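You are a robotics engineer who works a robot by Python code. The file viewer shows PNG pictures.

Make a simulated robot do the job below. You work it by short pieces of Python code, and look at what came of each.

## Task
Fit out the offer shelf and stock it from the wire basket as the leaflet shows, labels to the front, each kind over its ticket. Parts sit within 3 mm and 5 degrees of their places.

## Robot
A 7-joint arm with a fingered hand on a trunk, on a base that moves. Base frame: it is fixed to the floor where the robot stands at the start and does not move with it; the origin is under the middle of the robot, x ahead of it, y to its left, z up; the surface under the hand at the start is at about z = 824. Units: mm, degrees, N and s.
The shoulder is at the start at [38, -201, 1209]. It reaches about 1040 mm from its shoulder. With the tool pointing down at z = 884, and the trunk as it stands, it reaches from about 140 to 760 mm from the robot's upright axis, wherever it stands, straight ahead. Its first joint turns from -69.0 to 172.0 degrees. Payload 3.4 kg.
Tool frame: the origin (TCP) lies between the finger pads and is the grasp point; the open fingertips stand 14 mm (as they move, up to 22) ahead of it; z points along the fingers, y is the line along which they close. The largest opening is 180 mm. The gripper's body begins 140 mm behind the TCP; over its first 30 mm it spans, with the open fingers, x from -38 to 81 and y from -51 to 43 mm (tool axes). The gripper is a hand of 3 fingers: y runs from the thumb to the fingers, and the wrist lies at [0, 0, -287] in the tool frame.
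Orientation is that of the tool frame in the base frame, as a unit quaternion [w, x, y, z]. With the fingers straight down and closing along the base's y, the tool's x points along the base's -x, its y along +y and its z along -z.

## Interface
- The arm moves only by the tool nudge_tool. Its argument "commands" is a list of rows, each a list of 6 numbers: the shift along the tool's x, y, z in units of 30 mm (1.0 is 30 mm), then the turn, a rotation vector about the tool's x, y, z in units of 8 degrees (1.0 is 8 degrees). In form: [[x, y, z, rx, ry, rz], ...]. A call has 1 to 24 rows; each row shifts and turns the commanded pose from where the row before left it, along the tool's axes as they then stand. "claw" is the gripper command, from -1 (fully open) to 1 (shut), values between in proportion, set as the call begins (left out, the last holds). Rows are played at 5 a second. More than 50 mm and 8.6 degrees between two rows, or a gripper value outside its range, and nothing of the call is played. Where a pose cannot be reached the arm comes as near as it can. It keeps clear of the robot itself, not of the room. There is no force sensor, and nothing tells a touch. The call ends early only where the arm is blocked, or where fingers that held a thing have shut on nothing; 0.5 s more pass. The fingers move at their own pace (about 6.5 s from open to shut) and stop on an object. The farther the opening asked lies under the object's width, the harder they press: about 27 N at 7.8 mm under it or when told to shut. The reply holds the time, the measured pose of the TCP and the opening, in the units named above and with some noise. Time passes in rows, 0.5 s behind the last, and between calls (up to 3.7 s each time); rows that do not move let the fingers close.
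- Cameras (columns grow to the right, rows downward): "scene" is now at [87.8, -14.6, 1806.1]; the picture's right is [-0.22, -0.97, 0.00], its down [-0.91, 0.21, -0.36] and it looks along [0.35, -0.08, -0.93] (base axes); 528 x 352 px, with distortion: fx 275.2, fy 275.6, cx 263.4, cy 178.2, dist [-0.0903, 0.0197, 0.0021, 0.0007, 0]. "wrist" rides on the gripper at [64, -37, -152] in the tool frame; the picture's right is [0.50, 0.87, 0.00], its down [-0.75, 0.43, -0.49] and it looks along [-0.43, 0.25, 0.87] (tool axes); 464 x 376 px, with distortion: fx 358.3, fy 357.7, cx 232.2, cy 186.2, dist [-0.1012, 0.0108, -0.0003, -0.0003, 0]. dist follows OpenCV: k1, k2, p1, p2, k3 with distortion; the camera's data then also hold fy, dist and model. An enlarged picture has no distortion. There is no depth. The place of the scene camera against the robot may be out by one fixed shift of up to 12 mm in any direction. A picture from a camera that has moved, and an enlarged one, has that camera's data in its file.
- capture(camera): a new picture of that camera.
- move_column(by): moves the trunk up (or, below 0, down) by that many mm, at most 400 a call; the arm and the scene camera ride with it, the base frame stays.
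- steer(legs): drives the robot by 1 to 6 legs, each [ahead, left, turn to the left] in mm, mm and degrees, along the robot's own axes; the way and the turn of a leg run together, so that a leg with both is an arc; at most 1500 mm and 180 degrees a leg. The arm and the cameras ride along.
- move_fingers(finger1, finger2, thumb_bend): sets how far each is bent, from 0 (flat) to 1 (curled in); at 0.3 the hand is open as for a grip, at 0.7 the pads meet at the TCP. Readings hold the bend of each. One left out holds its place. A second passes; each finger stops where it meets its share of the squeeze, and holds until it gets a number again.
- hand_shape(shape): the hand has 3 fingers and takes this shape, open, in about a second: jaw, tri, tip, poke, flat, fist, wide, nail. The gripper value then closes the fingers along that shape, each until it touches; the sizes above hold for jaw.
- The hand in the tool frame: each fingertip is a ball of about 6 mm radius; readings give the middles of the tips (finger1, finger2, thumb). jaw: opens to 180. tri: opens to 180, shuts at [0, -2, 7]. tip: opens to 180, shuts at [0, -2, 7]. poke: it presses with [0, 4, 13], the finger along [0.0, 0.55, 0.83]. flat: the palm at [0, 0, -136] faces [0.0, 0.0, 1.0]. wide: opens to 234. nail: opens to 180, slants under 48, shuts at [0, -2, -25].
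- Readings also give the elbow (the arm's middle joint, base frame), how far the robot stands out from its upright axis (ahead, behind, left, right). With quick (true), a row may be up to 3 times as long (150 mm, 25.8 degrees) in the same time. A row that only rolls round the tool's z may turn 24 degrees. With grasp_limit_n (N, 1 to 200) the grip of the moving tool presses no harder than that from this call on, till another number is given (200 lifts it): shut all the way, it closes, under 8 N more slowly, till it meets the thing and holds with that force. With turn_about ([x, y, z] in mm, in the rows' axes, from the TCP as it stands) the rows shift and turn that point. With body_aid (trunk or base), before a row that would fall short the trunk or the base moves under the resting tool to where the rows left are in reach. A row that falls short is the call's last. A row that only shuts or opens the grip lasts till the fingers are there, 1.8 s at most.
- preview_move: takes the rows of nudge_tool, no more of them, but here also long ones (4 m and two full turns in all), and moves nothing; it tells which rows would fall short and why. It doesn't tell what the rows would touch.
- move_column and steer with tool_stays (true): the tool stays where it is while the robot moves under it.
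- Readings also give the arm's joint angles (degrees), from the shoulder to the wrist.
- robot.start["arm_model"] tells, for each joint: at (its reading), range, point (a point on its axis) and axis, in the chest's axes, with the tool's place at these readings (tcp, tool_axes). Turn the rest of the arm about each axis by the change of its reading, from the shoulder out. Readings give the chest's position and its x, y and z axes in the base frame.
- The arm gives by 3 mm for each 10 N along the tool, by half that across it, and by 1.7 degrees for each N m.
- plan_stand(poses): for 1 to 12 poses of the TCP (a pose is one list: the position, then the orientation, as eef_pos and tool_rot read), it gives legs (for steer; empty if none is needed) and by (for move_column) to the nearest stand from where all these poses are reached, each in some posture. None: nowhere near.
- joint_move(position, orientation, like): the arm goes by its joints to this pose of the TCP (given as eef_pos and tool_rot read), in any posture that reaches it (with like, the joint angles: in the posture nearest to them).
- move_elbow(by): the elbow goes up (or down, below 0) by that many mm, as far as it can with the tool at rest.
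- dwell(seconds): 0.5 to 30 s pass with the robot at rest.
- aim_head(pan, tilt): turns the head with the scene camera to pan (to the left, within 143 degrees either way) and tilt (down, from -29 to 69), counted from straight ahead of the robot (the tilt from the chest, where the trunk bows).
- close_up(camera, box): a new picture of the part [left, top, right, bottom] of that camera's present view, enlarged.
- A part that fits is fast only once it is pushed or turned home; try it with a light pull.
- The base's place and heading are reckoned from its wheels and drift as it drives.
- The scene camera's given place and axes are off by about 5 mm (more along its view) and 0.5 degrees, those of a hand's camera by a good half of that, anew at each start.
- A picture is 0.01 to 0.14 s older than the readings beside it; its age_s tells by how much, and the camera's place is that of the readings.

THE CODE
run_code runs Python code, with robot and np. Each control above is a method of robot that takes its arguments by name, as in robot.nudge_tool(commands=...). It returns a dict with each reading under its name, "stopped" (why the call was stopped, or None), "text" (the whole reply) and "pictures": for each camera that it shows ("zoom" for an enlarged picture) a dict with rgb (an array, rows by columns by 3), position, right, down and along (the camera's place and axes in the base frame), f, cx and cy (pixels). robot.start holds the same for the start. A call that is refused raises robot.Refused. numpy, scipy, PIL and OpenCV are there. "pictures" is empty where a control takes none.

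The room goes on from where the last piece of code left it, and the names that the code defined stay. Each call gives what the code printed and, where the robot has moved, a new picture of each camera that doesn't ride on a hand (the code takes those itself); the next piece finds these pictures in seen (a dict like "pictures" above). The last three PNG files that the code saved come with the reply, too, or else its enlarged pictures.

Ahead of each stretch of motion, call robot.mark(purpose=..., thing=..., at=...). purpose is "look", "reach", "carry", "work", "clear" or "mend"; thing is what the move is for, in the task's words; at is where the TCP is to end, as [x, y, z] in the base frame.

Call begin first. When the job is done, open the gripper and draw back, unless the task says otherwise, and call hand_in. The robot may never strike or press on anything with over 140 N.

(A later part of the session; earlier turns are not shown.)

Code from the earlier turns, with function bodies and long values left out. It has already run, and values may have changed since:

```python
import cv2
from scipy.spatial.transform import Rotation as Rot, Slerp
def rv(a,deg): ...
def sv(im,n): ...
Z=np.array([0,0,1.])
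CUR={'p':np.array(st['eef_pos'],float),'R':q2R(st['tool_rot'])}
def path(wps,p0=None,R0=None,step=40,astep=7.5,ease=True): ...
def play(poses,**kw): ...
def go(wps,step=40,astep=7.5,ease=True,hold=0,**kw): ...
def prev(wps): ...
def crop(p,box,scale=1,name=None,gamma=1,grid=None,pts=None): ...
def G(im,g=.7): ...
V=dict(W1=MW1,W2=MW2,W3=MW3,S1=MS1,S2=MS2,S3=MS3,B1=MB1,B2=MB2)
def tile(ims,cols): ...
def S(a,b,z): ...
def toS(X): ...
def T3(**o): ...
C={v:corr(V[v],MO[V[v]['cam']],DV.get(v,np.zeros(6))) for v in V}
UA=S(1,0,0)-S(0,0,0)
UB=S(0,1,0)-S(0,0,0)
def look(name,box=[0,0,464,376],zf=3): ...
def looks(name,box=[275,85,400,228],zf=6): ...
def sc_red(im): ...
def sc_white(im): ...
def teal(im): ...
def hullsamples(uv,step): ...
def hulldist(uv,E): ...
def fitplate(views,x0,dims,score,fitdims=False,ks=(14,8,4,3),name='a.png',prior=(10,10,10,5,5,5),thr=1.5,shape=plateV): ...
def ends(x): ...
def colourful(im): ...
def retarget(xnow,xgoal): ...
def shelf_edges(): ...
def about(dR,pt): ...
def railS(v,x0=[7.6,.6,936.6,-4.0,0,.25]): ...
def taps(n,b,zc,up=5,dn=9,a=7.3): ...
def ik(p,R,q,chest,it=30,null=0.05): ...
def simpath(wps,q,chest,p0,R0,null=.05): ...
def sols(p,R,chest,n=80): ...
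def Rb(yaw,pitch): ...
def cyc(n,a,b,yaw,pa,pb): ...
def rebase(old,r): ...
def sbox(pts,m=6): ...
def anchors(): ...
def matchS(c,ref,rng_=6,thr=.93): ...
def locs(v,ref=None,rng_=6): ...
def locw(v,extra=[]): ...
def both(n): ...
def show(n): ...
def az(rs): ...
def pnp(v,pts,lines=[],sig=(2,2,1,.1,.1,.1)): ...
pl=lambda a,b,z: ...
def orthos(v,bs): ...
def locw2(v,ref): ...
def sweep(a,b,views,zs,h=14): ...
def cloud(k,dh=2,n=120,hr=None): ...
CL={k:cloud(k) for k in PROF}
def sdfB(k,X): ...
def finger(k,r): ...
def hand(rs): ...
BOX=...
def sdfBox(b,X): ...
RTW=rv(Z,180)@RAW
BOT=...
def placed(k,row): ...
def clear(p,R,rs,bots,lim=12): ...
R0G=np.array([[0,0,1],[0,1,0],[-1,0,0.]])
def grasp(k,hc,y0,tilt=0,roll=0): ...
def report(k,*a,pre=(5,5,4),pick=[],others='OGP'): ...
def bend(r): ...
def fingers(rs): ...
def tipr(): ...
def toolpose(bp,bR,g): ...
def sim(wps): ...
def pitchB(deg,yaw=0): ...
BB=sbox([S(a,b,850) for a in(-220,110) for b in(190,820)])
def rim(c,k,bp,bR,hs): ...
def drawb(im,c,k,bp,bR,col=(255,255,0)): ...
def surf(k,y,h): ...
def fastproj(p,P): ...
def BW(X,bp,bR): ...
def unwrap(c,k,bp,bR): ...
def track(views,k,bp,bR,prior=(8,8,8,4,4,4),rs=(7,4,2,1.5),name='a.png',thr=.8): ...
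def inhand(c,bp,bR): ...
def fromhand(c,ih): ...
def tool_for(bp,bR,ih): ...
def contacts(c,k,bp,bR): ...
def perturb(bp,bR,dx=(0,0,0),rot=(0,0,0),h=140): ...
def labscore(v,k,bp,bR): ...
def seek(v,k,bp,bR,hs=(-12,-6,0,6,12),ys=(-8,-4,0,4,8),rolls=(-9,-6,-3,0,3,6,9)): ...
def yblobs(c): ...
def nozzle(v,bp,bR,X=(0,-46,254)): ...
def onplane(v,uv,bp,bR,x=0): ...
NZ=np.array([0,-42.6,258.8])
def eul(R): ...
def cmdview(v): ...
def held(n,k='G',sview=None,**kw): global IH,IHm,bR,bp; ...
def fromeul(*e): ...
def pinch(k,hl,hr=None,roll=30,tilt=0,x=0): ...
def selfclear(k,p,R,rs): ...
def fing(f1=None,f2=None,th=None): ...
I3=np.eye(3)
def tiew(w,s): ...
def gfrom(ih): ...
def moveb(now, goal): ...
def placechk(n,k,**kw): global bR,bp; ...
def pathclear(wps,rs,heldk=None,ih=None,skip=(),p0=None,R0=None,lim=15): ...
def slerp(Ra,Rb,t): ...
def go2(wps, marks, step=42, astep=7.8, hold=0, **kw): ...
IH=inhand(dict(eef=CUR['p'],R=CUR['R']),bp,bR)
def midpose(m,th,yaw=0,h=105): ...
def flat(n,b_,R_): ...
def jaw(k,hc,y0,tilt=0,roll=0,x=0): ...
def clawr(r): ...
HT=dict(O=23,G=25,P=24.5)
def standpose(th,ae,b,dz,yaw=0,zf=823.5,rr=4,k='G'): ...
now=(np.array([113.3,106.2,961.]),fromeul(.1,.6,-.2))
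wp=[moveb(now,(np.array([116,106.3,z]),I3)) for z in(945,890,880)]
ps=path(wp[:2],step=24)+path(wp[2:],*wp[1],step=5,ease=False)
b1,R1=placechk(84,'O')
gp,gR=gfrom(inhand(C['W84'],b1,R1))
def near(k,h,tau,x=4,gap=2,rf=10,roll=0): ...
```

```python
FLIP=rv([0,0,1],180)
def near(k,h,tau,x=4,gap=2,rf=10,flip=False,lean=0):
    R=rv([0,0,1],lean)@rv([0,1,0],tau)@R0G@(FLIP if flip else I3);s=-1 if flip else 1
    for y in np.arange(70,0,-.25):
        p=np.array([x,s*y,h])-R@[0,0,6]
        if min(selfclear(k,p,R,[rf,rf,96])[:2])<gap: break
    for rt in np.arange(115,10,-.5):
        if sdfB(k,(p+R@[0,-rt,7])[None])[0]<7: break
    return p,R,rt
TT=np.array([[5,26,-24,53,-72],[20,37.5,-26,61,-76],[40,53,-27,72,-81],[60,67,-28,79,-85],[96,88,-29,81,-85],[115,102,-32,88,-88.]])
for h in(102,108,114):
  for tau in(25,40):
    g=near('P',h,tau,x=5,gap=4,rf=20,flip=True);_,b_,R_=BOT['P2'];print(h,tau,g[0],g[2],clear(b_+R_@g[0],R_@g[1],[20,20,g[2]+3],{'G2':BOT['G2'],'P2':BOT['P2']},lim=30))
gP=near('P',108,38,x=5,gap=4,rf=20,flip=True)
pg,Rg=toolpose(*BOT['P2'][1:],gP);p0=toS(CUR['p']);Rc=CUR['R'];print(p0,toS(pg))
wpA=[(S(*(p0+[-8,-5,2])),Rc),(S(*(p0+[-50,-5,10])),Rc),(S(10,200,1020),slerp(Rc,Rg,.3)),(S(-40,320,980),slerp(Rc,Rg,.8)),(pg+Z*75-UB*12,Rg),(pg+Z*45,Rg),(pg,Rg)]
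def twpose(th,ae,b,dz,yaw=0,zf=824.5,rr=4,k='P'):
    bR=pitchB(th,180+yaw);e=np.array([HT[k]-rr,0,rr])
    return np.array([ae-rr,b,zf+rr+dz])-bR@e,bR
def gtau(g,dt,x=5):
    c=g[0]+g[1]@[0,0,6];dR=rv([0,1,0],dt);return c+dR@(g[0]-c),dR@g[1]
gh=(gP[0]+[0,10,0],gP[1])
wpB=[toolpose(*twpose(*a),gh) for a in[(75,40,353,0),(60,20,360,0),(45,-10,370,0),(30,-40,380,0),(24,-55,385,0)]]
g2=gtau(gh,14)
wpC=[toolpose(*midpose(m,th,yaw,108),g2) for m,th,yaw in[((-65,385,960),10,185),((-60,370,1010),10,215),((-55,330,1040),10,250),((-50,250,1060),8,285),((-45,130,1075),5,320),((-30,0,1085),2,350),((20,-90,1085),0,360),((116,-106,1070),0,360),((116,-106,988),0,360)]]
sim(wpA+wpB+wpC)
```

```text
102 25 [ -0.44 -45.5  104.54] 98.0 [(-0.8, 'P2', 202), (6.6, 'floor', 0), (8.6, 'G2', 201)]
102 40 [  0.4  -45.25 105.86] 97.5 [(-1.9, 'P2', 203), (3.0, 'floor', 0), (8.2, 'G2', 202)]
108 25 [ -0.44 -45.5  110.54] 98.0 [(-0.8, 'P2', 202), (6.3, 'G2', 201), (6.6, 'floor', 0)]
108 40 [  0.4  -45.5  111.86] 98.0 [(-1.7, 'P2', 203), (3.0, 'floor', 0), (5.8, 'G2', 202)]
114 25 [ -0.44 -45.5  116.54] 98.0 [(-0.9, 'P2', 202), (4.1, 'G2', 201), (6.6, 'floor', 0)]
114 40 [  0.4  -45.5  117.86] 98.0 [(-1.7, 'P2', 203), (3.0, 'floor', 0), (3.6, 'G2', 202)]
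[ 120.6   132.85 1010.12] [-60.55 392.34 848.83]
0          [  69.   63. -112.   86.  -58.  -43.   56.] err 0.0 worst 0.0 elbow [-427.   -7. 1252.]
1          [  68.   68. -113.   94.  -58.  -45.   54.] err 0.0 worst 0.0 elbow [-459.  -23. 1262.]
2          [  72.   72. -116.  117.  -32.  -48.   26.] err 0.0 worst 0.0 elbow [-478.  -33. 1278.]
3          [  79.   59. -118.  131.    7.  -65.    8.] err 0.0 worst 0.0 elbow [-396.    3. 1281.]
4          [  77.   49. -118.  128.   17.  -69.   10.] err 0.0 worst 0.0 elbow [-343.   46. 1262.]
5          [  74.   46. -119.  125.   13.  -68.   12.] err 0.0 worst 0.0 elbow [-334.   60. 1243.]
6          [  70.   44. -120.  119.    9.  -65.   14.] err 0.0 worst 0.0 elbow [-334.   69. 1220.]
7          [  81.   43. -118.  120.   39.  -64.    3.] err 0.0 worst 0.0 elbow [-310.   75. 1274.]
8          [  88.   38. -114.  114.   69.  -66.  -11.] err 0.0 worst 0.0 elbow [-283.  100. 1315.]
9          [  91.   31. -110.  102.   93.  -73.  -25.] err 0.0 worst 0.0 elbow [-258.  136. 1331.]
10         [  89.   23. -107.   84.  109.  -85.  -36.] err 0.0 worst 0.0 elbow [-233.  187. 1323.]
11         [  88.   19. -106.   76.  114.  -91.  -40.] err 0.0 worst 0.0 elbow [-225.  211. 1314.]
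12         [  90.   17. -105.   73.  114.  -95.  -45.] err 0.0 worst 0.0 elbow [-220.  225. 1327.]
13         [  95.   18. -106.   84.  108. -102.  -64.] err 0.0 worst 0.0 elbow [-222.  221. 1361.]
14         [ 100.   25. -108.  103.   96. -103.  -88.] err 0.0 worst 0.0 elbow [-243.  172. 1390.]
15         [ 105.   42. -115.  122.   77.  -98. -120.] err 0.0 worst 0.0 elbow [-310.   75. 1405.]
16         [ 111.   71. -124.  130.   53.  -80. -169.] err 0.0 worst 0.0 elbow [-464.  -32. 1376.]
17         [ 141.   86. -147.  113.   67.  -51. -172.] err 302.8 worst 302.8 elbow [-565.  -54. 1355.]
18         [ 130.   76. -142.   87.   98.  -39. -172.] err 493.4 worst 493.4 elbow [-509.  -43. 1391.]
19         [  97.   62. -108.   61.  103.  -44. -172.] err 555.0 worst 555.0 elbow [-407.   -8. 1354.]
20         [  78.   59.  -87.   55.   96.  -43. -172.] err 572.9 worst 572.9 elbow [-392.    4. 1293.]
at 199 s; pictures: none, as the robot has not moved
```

```python
wpB=[toolpose(*twpose(*a),gh) for a in[(75,42,352,0,-2),(60,25,358,0,-5),(45,0,364,0,-10),(30,-25,370,0,-18),(22,-40,372,0,-26)]]
for dt in(0,14):
    g2=gtau(gh,dt)
    wpC=[toolpose(*midpose(m,th,yaw,108),g2) for m,th,yaw in[((-55,380,955),14,140),((-40,350,1010),10,110),((-20,260,1050),6,80),((-10,130,1075),3,50),((0,0,1085),1,20),((35,-90,1085),0,3),((116,-106,1070),0,0),((116,-106,988),0,0)]]
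    sim(wpA+wpB+wpC)
```

```text
0          [  69.   63. -112.   86.  -58.  -43.   56.] err 0.0 worst 0.0 elbow [-427.   -7. 1252.]
1          [  68.   68. -113.   94.  -58.  -45.   54.] err 0.0 worst 0.0 elbow [-459.  -23. 1262.]
2          [  72.   72. -116.  117.  -32.  -48.   26.] err 0.0 worst 0.0 elbow [-478.  -33. 1278.]
3          [  79.   59. -118.  131.    7.  -65.    8.] err 0.0 worst 0.0 elbow [-396.    3. 1281.]
4          [  77.   49. -118.  128.   17.  -69.   10.] err 0.0 worst 0.0 elbow [-343.   46. 1262.]
5          [  74.   46. -119.  125.   13.  -68.   12.] err 0.0 worst 0.0 elbow [-334.   60. 1243.]
6          [  70.   44. -120.  119.    9.  -65.   14.] err 0.0 worst 0.0 elbow [-334.   69. 1220.]
7          [  80.   42. -117.  120.   40.  -66.    4.] err 0.0 worst 0.0 elbow [-306.   80. 1271.]
8          [  87.   36. -112.  112.   69.  -68.   -7.] err 0.0 worst 0.0 elbow [-278.  108. 1309.]
9          [  89.   31. -107.   98.   93.  -74.  -17.] err 0.0 worst 0.0 elbow [-256.  141. 1321.]
10         [  87.   24. -103.   78.  110.  -84.  -25.] err 0.0 worst 0.0 elbow [-237.  180. 1309.]
11         [  85.   22. -100.   66.  117.  -89.  -26.] err 0.0 worst 0.0 elbow [-233.  195. 1296.]
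12         [ 83.  22. -97.  56. 125. -93. -22.] err 0.0 worst 0.0 elbow [-234.  192. 1291.]
13         [ 87.  39. -95.  70. 132. -80.   0.] err 0.0 worst 0.0 elbow [-286.   96. 1318.]
14         [ 90.  57. -96.  80. 135. -65.  17.] err 0.0 worst 0.0 elbow [-376.   11. 1335.]
15         [ 94.  75. -99.  89. 130. -50.  34.] err 0.0 worst 0.0 elbow [-481.  -39. 1342.]
16         [  97.   86. -105.   96.  109.  -34.   65.] err 0.0 worst 0.0 elbow [-555.  -53. 1337.]
17         [  97.   84. -107.   89.   92.  -27.   88.] err 0.0 worst 0.0 elbow [-540.  -52. 1336.]
18         [  93.   70. -107.   71.  100.  -25.   84.] err 0.0 worst 0.0 elbow [-450.  -28. 1336.]
19         [  83.   66. -105.   65.  109.  -18.   75.] err 0.0 worst 0.0 elbow [-429.  -17. 1305.]
0          [  69.   63. -112.   86.  -58.  -43.   56.] err 0.0 worst 0.0 elbow [-427.   -7. 1252.]
1          [  68.   68. -113.   94.  -58.  -45.   54.] err 0.0 worst 0.0 elbow [-459.  -23. 1262.]
2          [  72.   72. -116.  117.  -32.  -48.   26.] err 0.0 worst 0.0 elbow [-478.  -33. 1278.]
3          [  79.   59. -118.  131.    7.  -65.    8.] err 0.0 worst 0.0 elbow [-396.    3. 1281.]
4          [  77.   49. -118.  128.   17.  -69.   10.] err 0.0 worst 0.0 elbow [-343.   46. 1262.]
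5          [  74.   46. -119.  125.   13.  -68.   12.] err 0.0 worst 0.0 elbow [-334.   60. 1243.]
6          [  70.   44. -120.  119.    9.  -65.   14.] err 0.0 worst 0.0 elbow [-334.   69. 1220.]
7          [  80.   42. -117.  120.   40.  -66.    4.] err 0.0 worst 0.0 elbow [-306.   80. 1271.]
8          [  87.   36. -112.  112.   69.  -68.   -7.] err 0.0 worst 0.0 elbow [-278.  108. 1309.]
9          [  89.   31. -107.   98.   93.  -74.  -17.] err 0.0 worst 0.0 elbow [-256.  141. 1321.]
10         [  87.   24. -103.   78.  110.  -84.  -25.] err 0.0 worst 0.0 elbow [-237.  180. 1309.]
11         [  85.   22. -100.   66.  117.  -89.  -26.] err 0.0 worst 0.0 elbow [-233.  195. 1296.]
12         [  89.   29. -102.   78.  115.  -80.   -9.] err 0.0 worst 0.0 elbow [-249.  153. 1323.]
13         [  93.   40. -101.   82.  121.  -74.   13.] err 0.0 worst 0.0 elbow [-289.   91. 1348.]
14         [  97.   55. -102.   87.  121.  -66.   31.] err 0.0 worst 0.0 elbow [-363.   20. 1361.]
15         [ 102.   70. -105.   90.  116.  -58.   49.] err 0.0 worst 0.0 elbow [-453.  -29. 1362.]
16         [ 105.   79. -108.   92.  101.  -50.   75.] err 0.0 worst 0.0 elbow [-513.  -47. 1353.]
17         [ 104.   76. -110.   81.   96.  -46.   87.] err 0.0 worst 0.0 elbow [-493.  -42. 1355.]
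18         [  97.   61. -108.   58.  105.  -44.   80.] err 0.0 worst 0.0 elbow [-396.   -2. 1354.]
19         [  88.   58. -107.   53.  109.  -37.   75.] err 0.0 worst 0.0 elbow [-380.    8. 1320.]
at 199 s; pictures: none, as the robot has not moved
```

```python
robot.mark(purpose='clear',thing='bathroom cleaner bottle',at=S(*(p0+[-50,0,10])).round(0).tolist())
IHm=inhand(C['W84'],b1,R1)
fing(f1=50,f2=46,th=76)
b1,R1=placechk(85,'O');contacts(C['W85'],'O',b1,R1)
```

```text
t 200.7 pos [615.9, -243.9, 1013.3] err [0.67 0.91 3.18] aerr [-0.54 -0.09  0.33] w 98.8 stop None
   q [69.0, 61.8, -112.3, 85.5, -57.4, -42.7, 55.4] tips [[44.0, 25.9, 6.8], [-40.9, 23.8, 7.5], [-0.2, -78.4, 6.9]] elbow [60.3, -293.4, 1255.5] chest [-33.0, 257.8, 1340.3]
   r [51.06 47.32 78.4 ]
loc S85 13 shift px [-0.64  2.76] res 0.06532637122168694
  tie [ 1.63 -0.68 -0.15]
pred [116.23 105.97 880.31] [0.34 0.45 0.02]
O n [176] res 0.02 delta [-0.39 -0.27  0.46 -0.19 -0.02  1.63] base [115.87 105.38 880.77]
  wrist eul [ 1.97  0.43 -0.17]
O n [176, 168] res 0.16 delta [ 0.7  -0.02  0.31  0.09 -0.26  0.21] base [116.97 105.5  881.07]
  both eul [ 2.18  0.17 -0.09]
   tip [ 8.58 49.36 85.58] [13.73]
   tip [ 18.15  52.66 169.9 ] [16.36]
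   tip [  8.73 -51.77 136.62] [14.86]
at 201 s; pictures: scene, a.png, b.png
```

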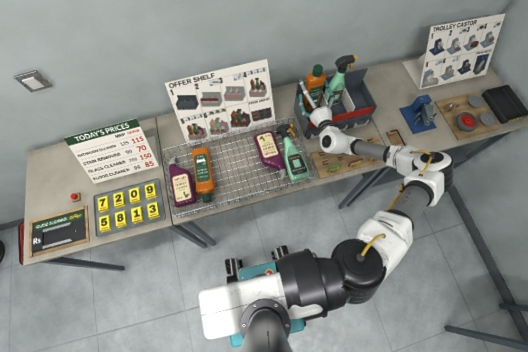

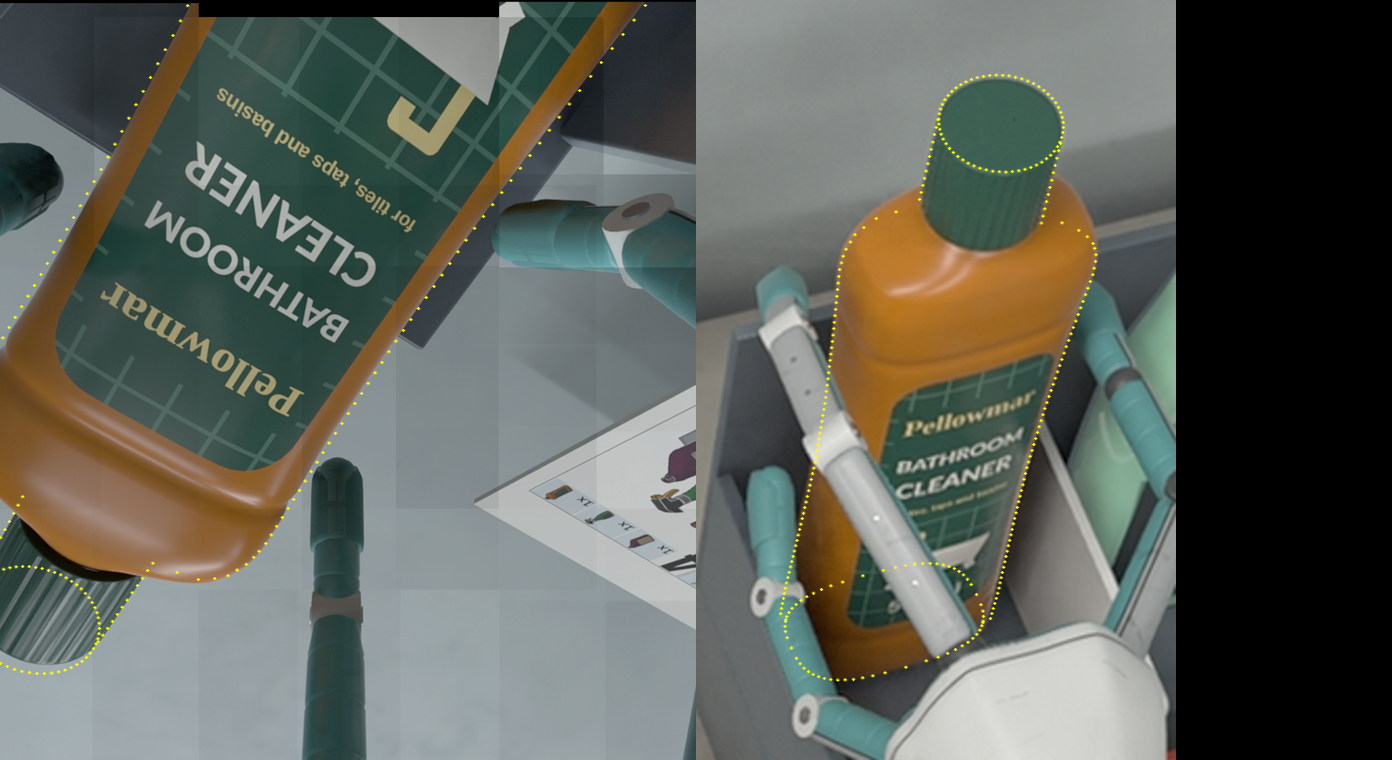

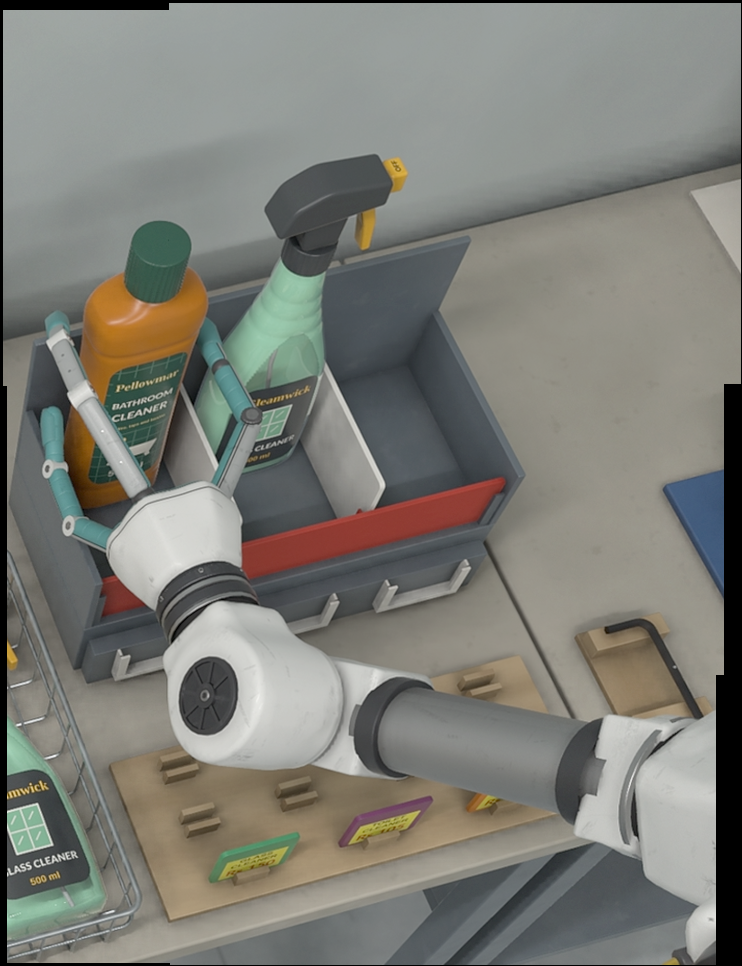

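```python
BOT['O2']=('O',np.array([114.8,106.2,880.]),rv(Z,2))
gP=near('P',108,32,x=7.5,gap=3.5,rf=14,flip=True);print(gP[0],gP[2])
pg,Rg=toolpose(*BOT['P2'][1:],gP);p0=toS(CUR['p']);Rc=CUR['R']
wpA=[(S(*(p0+[-12,0,2])),Rc),(S(*(p0+[-60,0,12])),Rc),(S(15,190,1035),slerp(Rc,Rg,.25)),(S(-35,300,1000),slerp(Rc,Rg,.7)),(pg+Z*90-UB*16,Rg),(pg+Z*55,Rg)]
pathclear(wpA,[51,47,78]);prev(wpA)
go(wpA[:2],step=26)
robot.mark(purpose='reach',thing='toilet cleaner bottle',at=pg.round(0).tolist())
go(wpA[2:],step=44,astep=8)
fing(f1=14,f2=14,th=gP[2]+4)
c=look('W86')
bp,bR=track(['W86'],'P',*BOT['P2'][1:],prior=(8,8,8,.001,.001,4),rs=(9,7,4,2,1.5));print(Rot.from_matrix(bR@RTW.T).as_rotvec(degrees=True));contacts(c,'P',bp,bR)
```

```text
[  2.41 -48.   111.18] 100.0
34 steps {'O2': (6.6, 201, 0), 'wallL': (7.6, 5, 0)}
every row is in reach
fingertips at the last pose, as now bent (base frame): [[447.0, 72.0, 873.0], [518.0, 61.0, 918.0], [470.0, -36.0, 897.0]]
t 202.0 pos [556.1, -233.4, 1025.6] err [0.19 2.4  3.48] aerr [-0.05 -0.06  0.15] w 98.8 stop None
   q [67.0, 69.4, -111.8, 96.9, -57.4, -46.1, 51.1] tips [[44.0, 25.9, 6.8], [-40.9, 23.8, 7.5], [-0.2, -78.4, 6.9]] elbow [12.1, -308.1, 1265.0] chest [-33.5, 257.7, 1340.3]
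t 204.5 pos [475.5, 41.7, 903.2] err [-0.45  0.34  1.51] aerr [-0.49 -0.33 -0.06] w 98.8 stop None
   q [79.1, 44.8, -118.8, 125.5, 24.8, -67.9, 8.6] tips [[44.0, 25.9, 6.8], [-40.9, 23.8, 7.5], [-0.2, -78.4, 6.9]] elbow [167.4, -240.5, 1270.2] chest [-33.4, 260.5, 1341.6]
t 205.6 pos [475.7, 41.6, 903.0] err [-0.25  0.24  1.31] aerr [-0.49 -0.33 -0.06] w 96.0 stop None
   q [79.1, 44.8, -118.8, 125.5, 24.7, -67.8, 8.6] tips [[12.7, 7.9, 7.1], [-14.1, 8.1, 7.1], [-0.3, -101.5, 6.0]] elbow [167.4, -240.5, 1270.2] chest [-33.6, 260.3, 1341.6]
   r [ 14.95  16.26 101.5 ]
P n [253] res 0.08 delta [-0.48  1.42 -0.45 -0.   -0.   -0.01] base [ 51.57 350.53 848.65]
[-0.   -0.    1.16]
   tip [-41.41 -54.87 118.54] [29.02]
   tip [-55.77 -55.14  95.91] [41.52]
   tip [-50.1   54.48 108.3 ] [36.2]
at 206 s; pictures: scene, a.png
```

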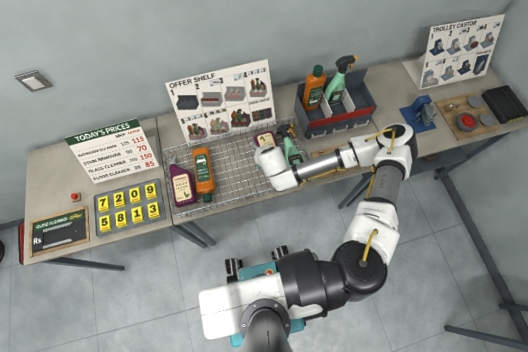

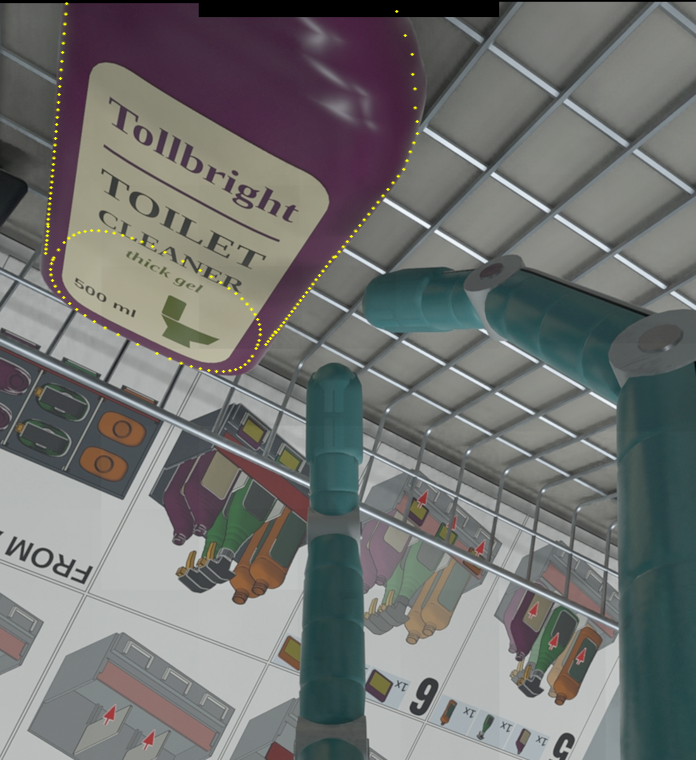

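```python
flat('P2',bp,bR)
go([(CUR['p']-UB*1.7-Z*22-UA*.5,None),(CUR['p']-UB*1.7-Z*55.5-UA*.5,None)],step=17)
c=look('W87')
bp,bR=track(['W87'],'P',*BOT['P2'][1:],prior=(8,8,8,.001,.001,4));print(Rot.from_matrix(bR@RTW.T).as_rotvec(degrees=True));contacts(c,'P',bp,bR)
looks('B87',BB);sv(G(crop(C['B87'],[520,100,1000,560],2)['rgb']),'b.png')
```

```text
P2 [ 51.57 350.53 848.65] 1.161492390871525
t 207.2 pos [474.2, 41.0, 847.4] err [-1.01  1.25  1.21] aerr [-0.48 -0.19 -0.06] w 96.3 stop None
   q [73.9, 42.7, -120.7, 119.2, 19.0, -64.1, 11.1] tips [[12.7, 7.9, 7.1], [-14.1, 8.1, 7.1], [0.1, -102.1, 4.7]] elbow [168.9, -227.9, 1238.9] chest [-33.1, 261.1, 1340.0]
P n [236] res 0.09 delta [-0.05 -0.56  0.15 -0.   -0.    0.05] base [ 51.51 350.05 848.8 ]
[-0.   -0.    1.21]
   tip [ 14.59 -54.3  119.55] [10.84]
   tip [  0.29 -54.55  96.89] [8.82]
   tip [  5.12  55.66 110.41] [9.98]
at 207 s; pictures: scene, a.png, b.png
```

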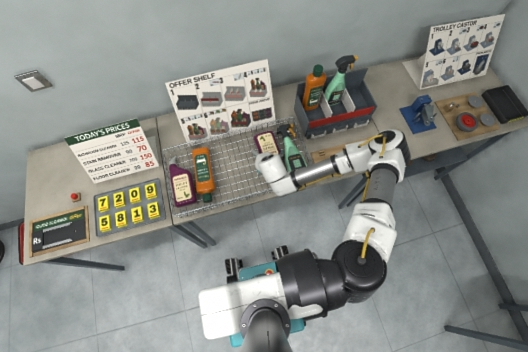

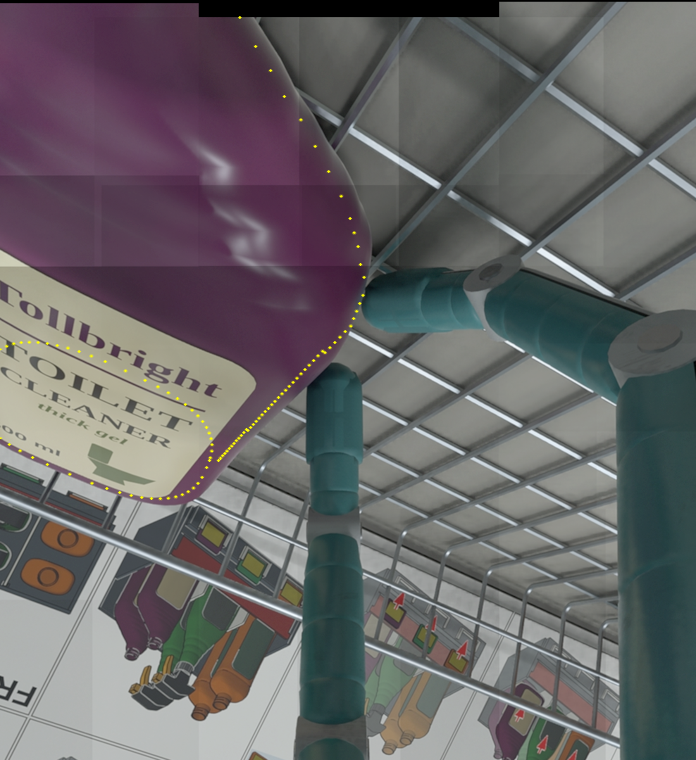

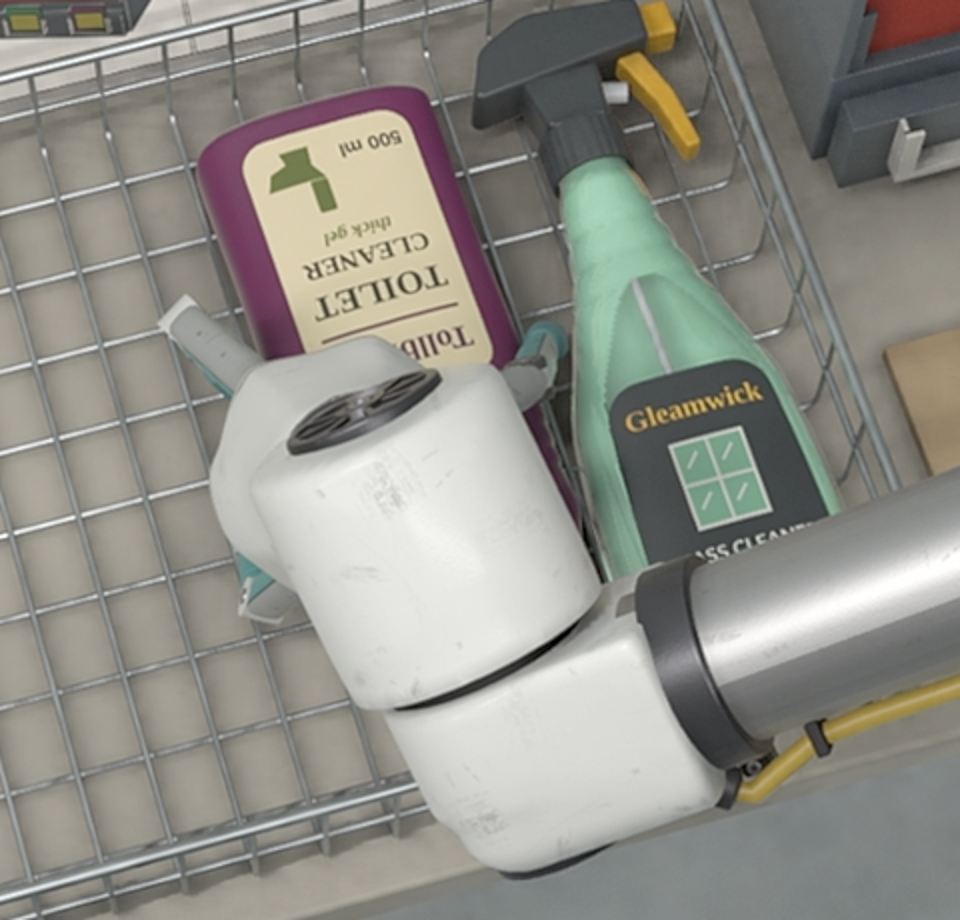

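```python
IHm=inhand(C['W87'],bp,bR)
fing(f1=6,f2=6,th=77)
c=look('W88');looks('B88',BB)
b0,R0_=seek('B88','P',bp,bR,hs=(-4,0,4),ys=(-20,-15,-10,-5,0),rolls=(-4,0,4))
bp,bR=track(['W88','B88'],'P',b0,R0_);print(Rot.from_matrix(bR@RTW.T).as_rotvec(degrees=True));contacts(c,'P',bp,bR)
```

```text
t 208.3 pos [474.5, 40.7, 847.0] err [-0.71  0.95  0.81] aerr [-0.26 -0.21  0.  ] w 85.1 stop None
   q [73.8, 42.7, -120.7, 119.2, 19.0, -64.0, 11.1] tips [[6.0, 2.4, 8.4], [-5.3, 4.5, 7.1], [-0.4, -96.4, 3.8]] elbow [168.9, -227.9, 1238.9] chest [-32.9, 260.8, 1340.0]
   r [ 6.4   6.84 96.4 ]
seek (np.float64(0.8209981567258458), 0, 0, 0)
P n [243, 216] res 0.07 delta [ 0.65  1.01 -0.45 -0.14 -0.17 -0.66] base [ 52.18 350.03 848.62]
[-0.15 -0.17  0.55]
   tip [ 11.82 -47.32 114.13] [3.37]
   tip [  4.72 -49.52 105.27] [3.92]
   tip [  4.4   51.44 110.15] [5.75]
at 208 s; pictures: scene, a.png
```

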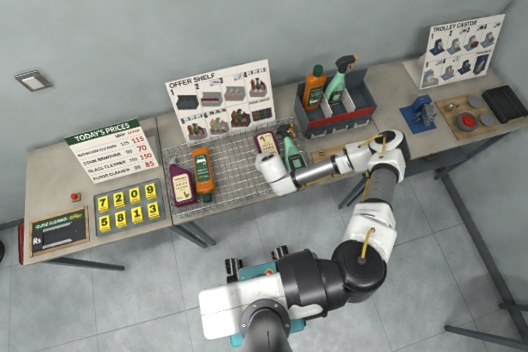

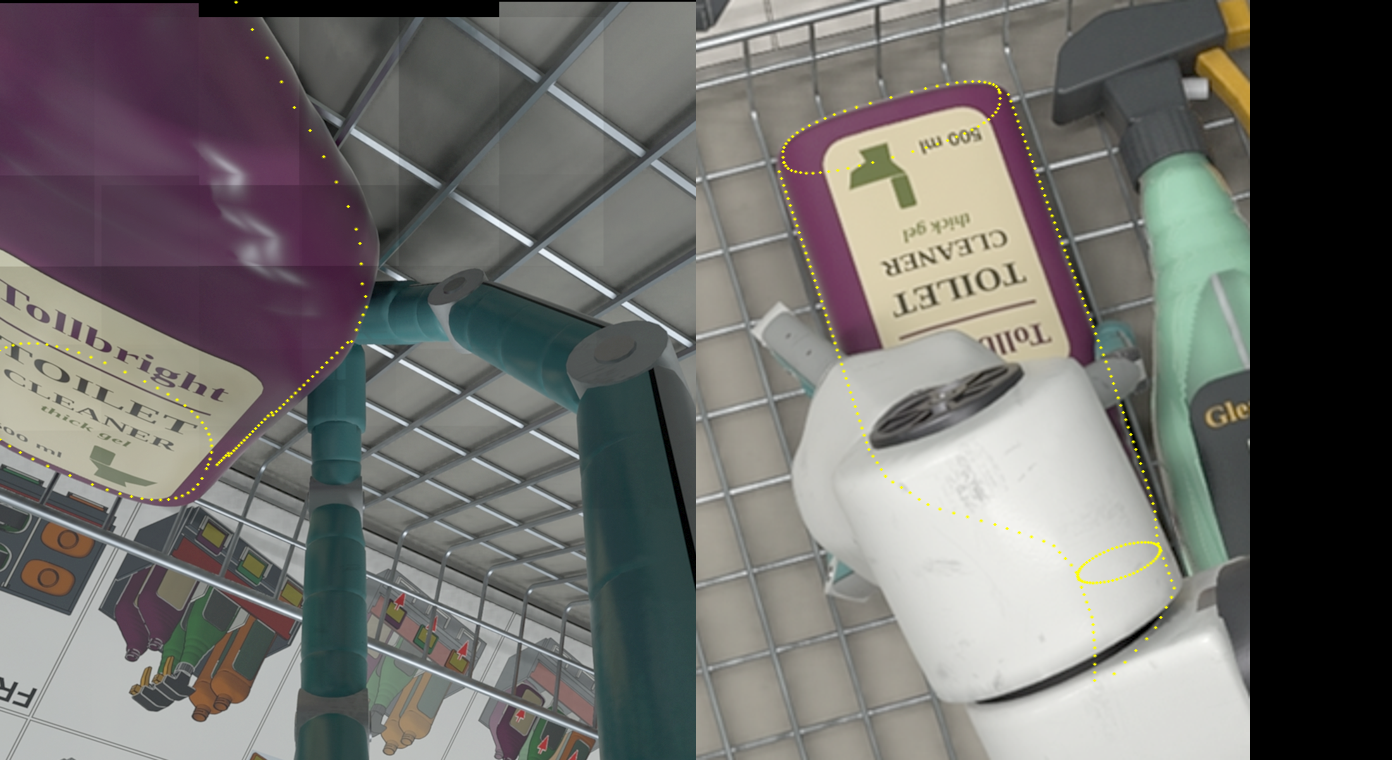

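```python
fing(th=76)
c=look('W89');looks('B89',BB)
b0,R0_=seek('B89','P',bp,bR,hs=(-4,0,4),ys=(-20,-15,-10,-5,0),rolls=(-4,0,4))
bp,bR=track(['W89','B89'],'P',b0,R0_);print(Rot.from_matrix(bR@RTW.T).as_rotvec(degrees=True));contacts(c,'P',bp,bR)
```

```text
t 209.7 pos [474.2, 40.7, 847.0] err [-1.01  0.95  0.81] aerr [-0.44 -0.08 -0.17] w 81.6 stop None
   q [73.8, 42.7, -120.7, 119.2, 19.0, -64.2, 11.1] tips [[6.4, 6.7, 7.4], [-6.3, 5.8, 7.8], [0.2, -90.7, 5.0]] elbow [168.9, -227.9, 1238.9] chest [-32.9, 260.9, 1340.0]
   r [ 8.89  8.36 90.7 ]
seek (np.float64(0.7890996980564987), -5, 0, 0)
P n [242, 211] res 0.07 delta [ 0.27 -0.65  0.07 -0.06  0.04 -1.  ] base [ 52.4  352.81 848.61]
[-0.21 -0.13 -0.45]
   tip [ 11.2  -46.77 116.44] [2.66]
   tip [  4.8  -46.18 105.45] [0.76]
   tip [  5.6   50.48 109.96] [4.87]
at 210 s; pictures: scene, a.png
```

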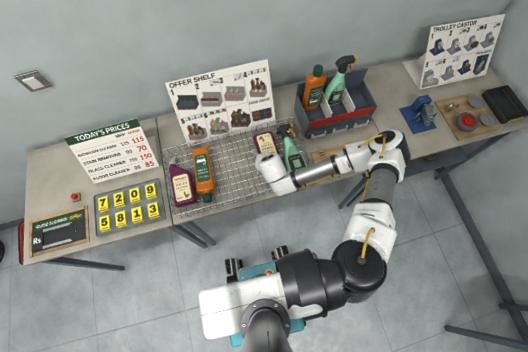

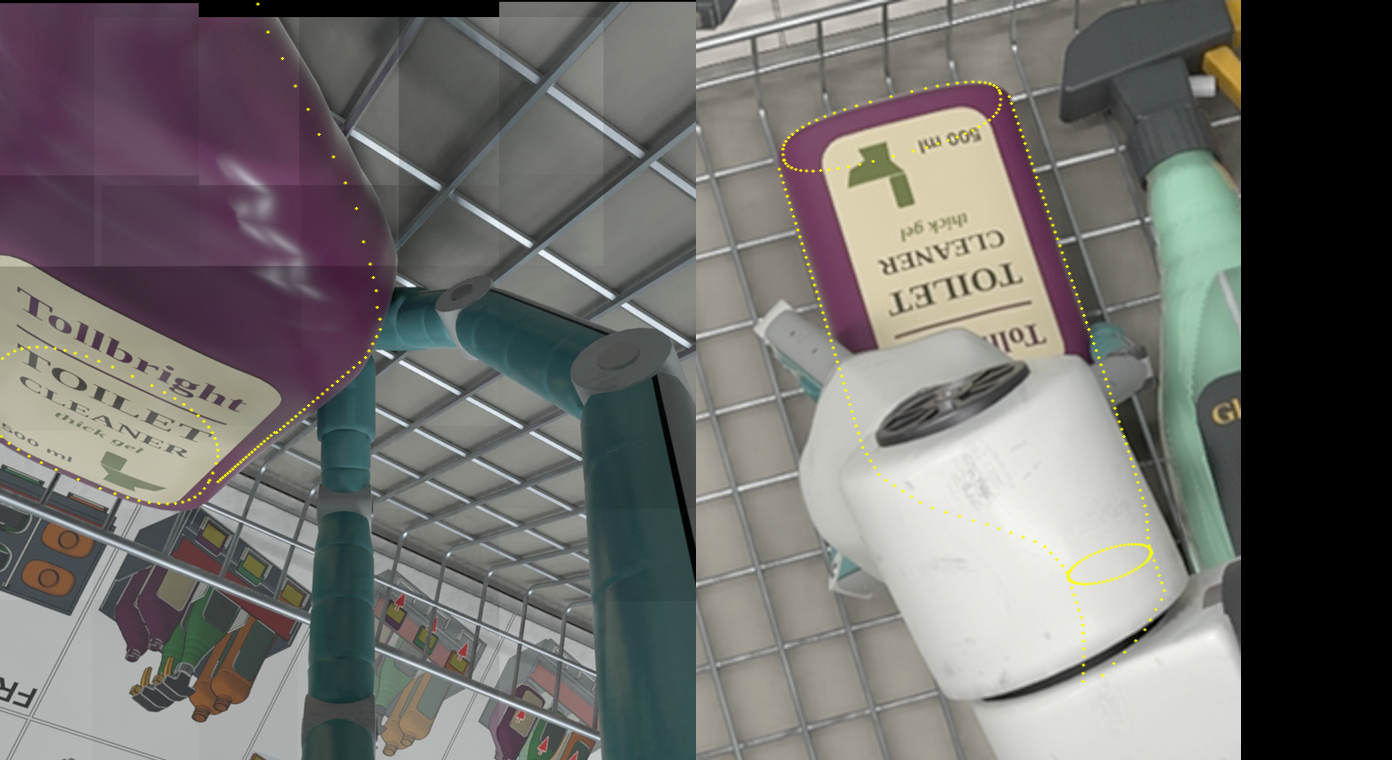

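```python
def setih(v):
    global IH,IHm
    IHm=inhand(C[v],bp,bR);IH=inhand(dict(eef=CUR['p'],R=CUR['R']),bp,bR)
setih('W89')
def held2(n,k,box=None,**kw):
    global bp,bR
    w,s='W%d'%n,'B%d'%n
    c=look(w);looks(s,box or BB);b0,R0_=fromhand(c,IHm)
    kp=[(w,NZ,nozzle(w,b0,R0_,NZ))] if k=='G' and kw.pop('noz',1) else []
    bp,bR=track([w,s],k,b0,R0_,kp=kp,rs=(9,7,4,2,1.5),**kw);print('  eul',eul(bR),'rel',Rot.from_matrix(R0_.T@bR).as_rotvec(degrees=True),'lowest %.1f'%(CL[k]@bR.T+bp)[:,2].min(),'r',tipr());contacts(c,k,bp,bR)
wpB=[tool_for(*twpose(*a),IH) for a in[(82,48,355,0,-1),(72,40,358,0,-3),(60,25,362,0,-6),(45,0,367,0,-11),(32,-22,372,0,-18),(24,-36,374,0,-25)]]
pathclear(wpB,[9,9,90],'P',IH,skip=['P2'])
robot.mark(purpose='carry',thing='toilet cleaner bottle',at=tool_for(*placed('P','r')[1:],IH)[0].round(0).tolist())
go(wpB[:2],step=14,astep=5.5)
held2(90,'P')
```

```text
18 steps {'floor': (14.9, 0, 0), 'b-floor': (1.4, 0, 0), 'leaflet': (-16.9, 302, 17)}
t 211.3 pos [477.2, 48.9, 880.3] err [ 0.05 -0.06  0.45] aerr [-0.06 -0.11  0.07] w 81.3 stop None
   q [85.5, 38.3, -116.5, 116.2, 56.8, -63.7, -2.6] tips [[5.9, 1.6, 7.5], [-6.5, 2.4, 6.1], [0.0, -93.5, 4.5]] elbow [205.9, -215.5, 1301.1] chest [-31.9, 259.5, 1340.7]
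P n [234, 0] res 0.09 delta [-0.26 -4.03  0.67  0.42  0.44 -0.7 ] base [ 45.95 352.3  845.73]
  eul [174.22  71.43  -2.27] rel [ 0.55 -0.46 -0.59] lowest 823.7 r [ 5.91  6.83 93.5 ]
   tip [ 12.33 -45.35 115.9 ] [1.83]
   tip [  4.5  -46.6  106.23] [0.98]
   tip [  5.35  49.49 109.2 ] [3.93]
at 211 s; pictures: scene, a.png
```

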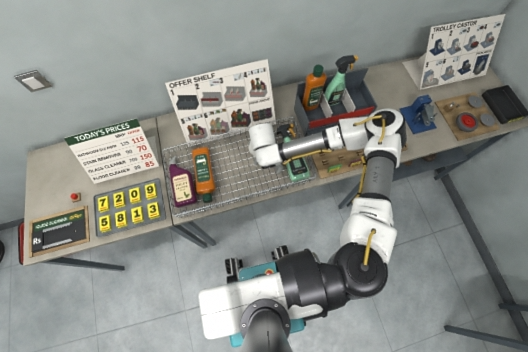

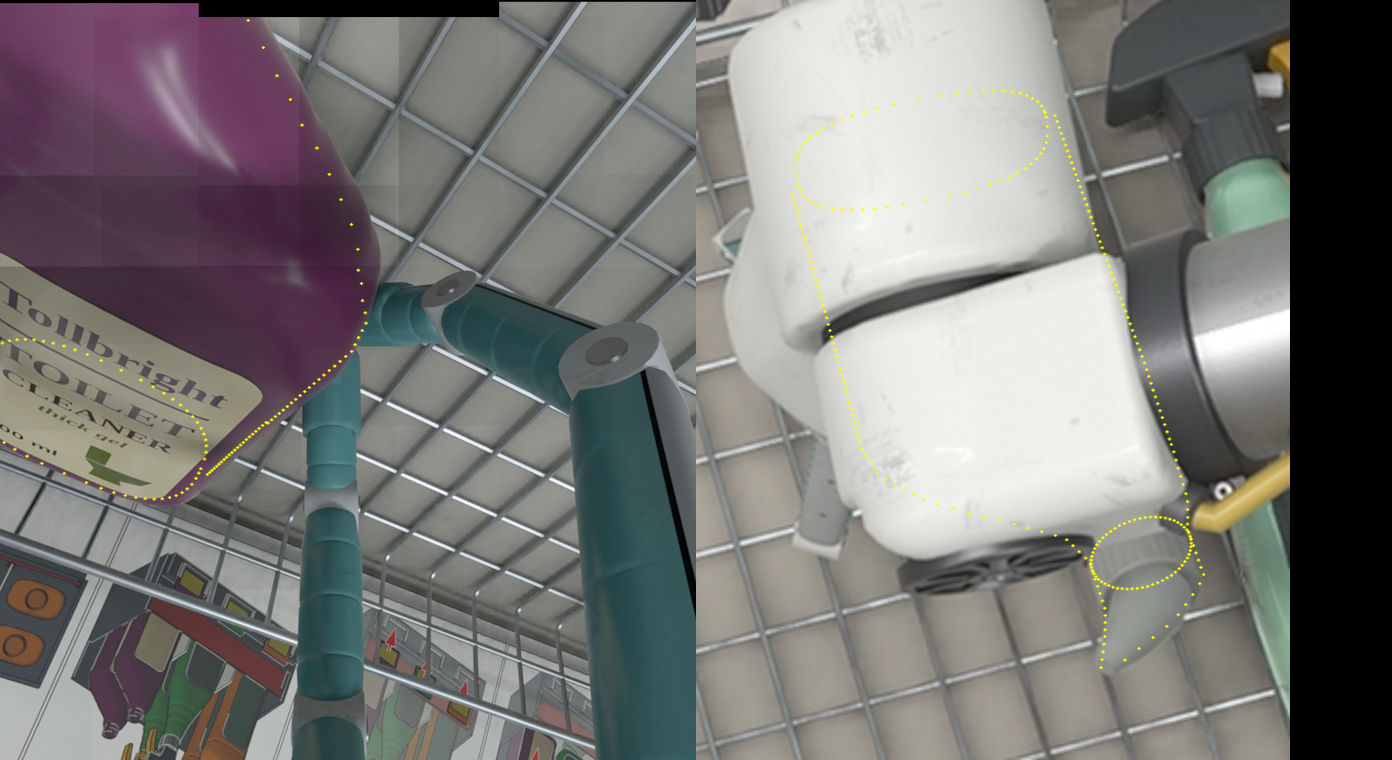

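```python
setih('W90')
wpB=[tool_for(*twpose(*a),IH) for a in[(60,15,358,0,-7),(46,-22,365,0,-12),(33,-58,372,0,-19),(23,-80,378,1,-27),(16,-88,384,8,-36),(12,-88,386,28,-44)]]
pathclear(wpB,[7,7,93],'P',IH,skip=['P2'],lim=40);sim(wpB);prev(wpB)
```

```text
19 steps {'G2': (30.3, 200, 0), 'b-floor': (1.7, 0, 0), 'b-G2': (23.1, 0, 0), 'leaflet': (-19.8, 303, 16)}
0          [  89.   34. -113.  109.   78.  -67.  -10.] err 0.0 worst 0.0 elbow [-268.  123. 1320.]
1          [  90.   30. -108.   98.   98.  -74.  -18.] err 0.0 worst 0.0 elbow [-254.  146. 1325.]
2          [  87.   27. -104.   85.  113.  -82.  -23.] err 0.0 worst 0.0 elbow [-245.  165. 1314.]
3          [  85.   25. -101.   74.  122.  -87.  -24.] err 0.0 worst 0.0 elbow [-241.  176. 1298.]
4          [ 83.  25. -99.  65. 128. -90. -24.] err 0.0 worst 0.0 elbow [-242.  178. 1287.]
5          [ 83.  27. -97.  62. 133. -91. -20.] err 0.0 worst 0.0 elbow [-248.  164. 1289.]
every row is in reach
fingertips at the last pose, as now bent (base frame): [[471.0, 78.0, 966.0], [478.0, 71.0, 958.0], [400.0, 13.0, 962.0]]
at 211 s; pictures: scene
```

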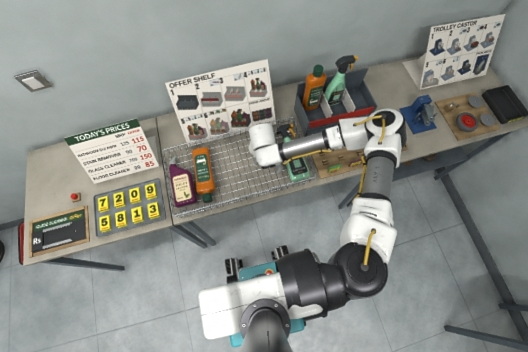

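```python
print([ (k,V[k]['rgb'].shape,np.round(V[k]['position'])) for k in V if V[k]['cam']=='scene'][:14])
looks('L90',[155,50,290,150],4)
s0=robot.start['pictures']['scene']
sv(tile([cv2.resize(s0['rgb'],None,fx=2,fy=2),G(C['L90']['rgb'])],2),'a.png')
```

```text
[('S1', (887, 776, 3), array([  87.,  -18., 1806.])), ('S2', (887, 776, 3), array([  86.,  -23., 1806.])), ('S3', (887, 776, 3), array([  85.,  -24., 1806.])), ('B1', (666, 1153, 3), array([  87.,  -18., 1806.])), ('B2', (1105, 1170, 3), array([  86.,  -23., 1806.])), ('S4', (887, 776, 3), array([  86.,  -24., 1806.])), ('S6', (887, 776, 3), array([  86.,  -24., 1806.])), ('S7', (887, 776, 3), array([  84.,  -23., 1807.])), ('S8', (887, 776, 3), array([  86.,  -24., 1806.])), ('S9', (887, 776, 3), array([  86.,  -21., 1806.])), ('S10', (887, 776, 3), array([  80.,  -20., 1807.])), ('S11', (887, 776, 3), array([  88.,  -24., 1807.])), ('S12', (887, 776, 3), array([  89.,  -25., 1806.])), ('S13', (887, 776, 3), array([  85.,  -24., 1807.]))]
at 211 s; pictures: none, as the robot has not moved
```

```python
sv(G(C['B2']['rgb']),'c.png');sv(G(C['L90']['rgb']),'d.png')
```

```text
at 211 s; pictures: c.png, d.png
```

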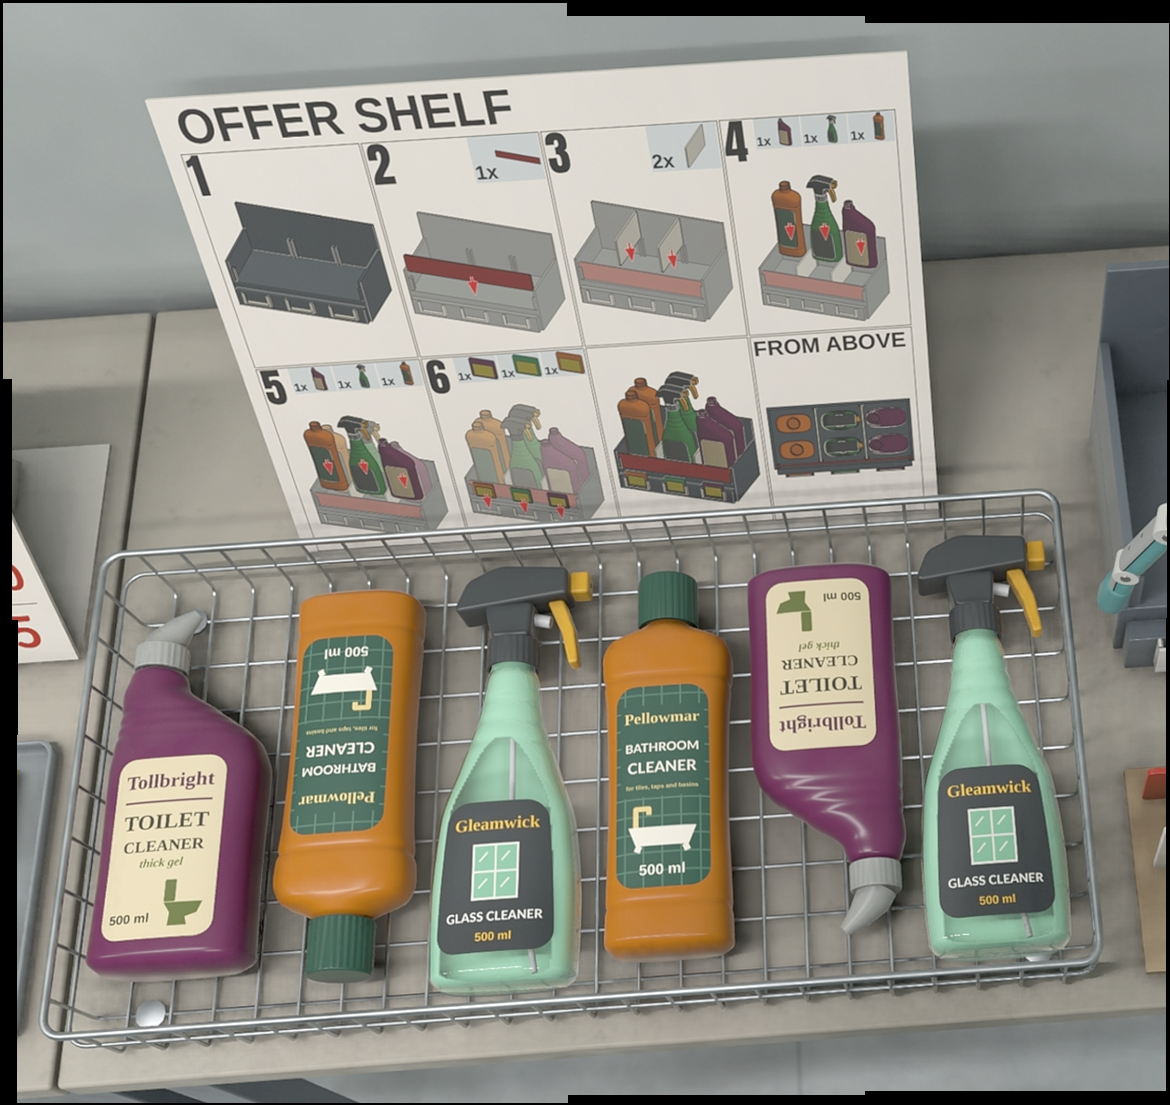

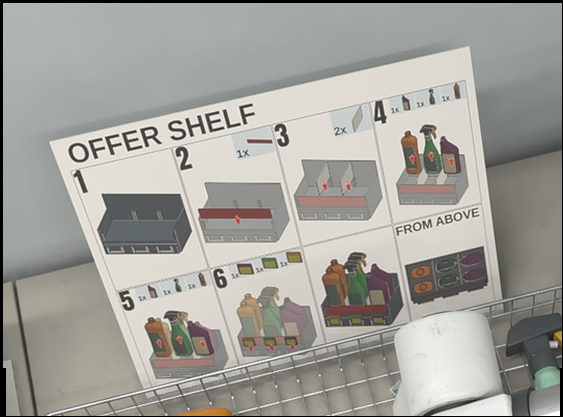

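```python
A=T3(B2=(146,101),L90=(50,142));B_=T3(B2=(906,52),L90=(469,47));print(A,B_,T3(B2=(254,369),L90=(114,292)))
zt=A[0][2];at=min(A[0][0],B_[0][0])
del BOX['leaflet']
for i in range(4): BOX['leaflet%d'%i]=((100+(at-100)*i/4,at+20),(B_[0][1]-3,A[0][1]+3),(800,820+(zt-820)*(i+1)/4))
pathclear(wpB,[7,7,93],'P',IH,skip=['P2'],lim=70)
```

```text
(array([ 255.7 ,  690.93, 1084.63]), [0.59, 0.59]) (array([ 256.84,  268.77, 1081.18]), [0.42, 0.42]) (array([178.09, 685.96, 938.42]), [0.56, 0.56])
19 steps {'G2': (30.3, 200, 0), 'floor': (48.8, 200, 0), 'b-rimF': (61.8, 0, 0), 'b-rimB': (40.2, 0, 0), 'b-floor': (1.7, 0, 0), 'b-leaflet0': (53.2, 0, 0), 'b-G2': (23.1, 0, 0)}
at 211 s; pictures: none, as the robot has not moved
```

```python
wpB=[tool_for(*twpose(*a),IH) for a in[(60,20,357,0,-7),(46,-10,363,0,-11),(33,-38,369,0,-17),(23,-56,374,1,-23),(16,-64,378,6,-30),(12,-66,380,26,-38)]]
pathclear(wpB,[7,7,93],'P',IH,skip=['P2'],lim=40)
go(wpB,step=16,astep=6.5,hold=1)
held2(91,'P')
```

```text
18 steps {'G2': (30.6, 200, 0), 'b-rimB': (38.6, 0, 0), 'b-floor': (1.7, 0, 0), 'b-G2': (22.3, 0, 0)}
t 215.3 pos [491.9, 63.1, 966.9] err [-0.07  0.74  1.15] aerr [-0.24 -0.38  0.18] w 81.1 stop None
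   q [81.2, 20.7, -93.7, 51.5, 128.4, -98.5, -27.1] tips [[2.4, 1.6, 7.2], [-9.5, 2.4, 8.1], [0.0, -93.5, 4.5]] elbow [275.4, -116.4, 1283.6] chest [-30.5, 259.5, 1341.2]
P n [3, 0] res 0.04 delta [10.97 -4.71 87.08 -1.25  9.88 -1.12] base [-56.41 360.45 940.68]
  eul [142.12   5.25   7.03] rel [ 7.12 -7.04  0.39] lowest 935.2 r [ 2.88  9.43 93.5 ]
   tip [ 32.46 -49.92  31.78] [19.32]
   tip [ 25.59 -52.37  22.29] [15.82]
   tip [27.09 43.9  16.73] [11.49]
at 215 s; pictures: scene, a.png
```

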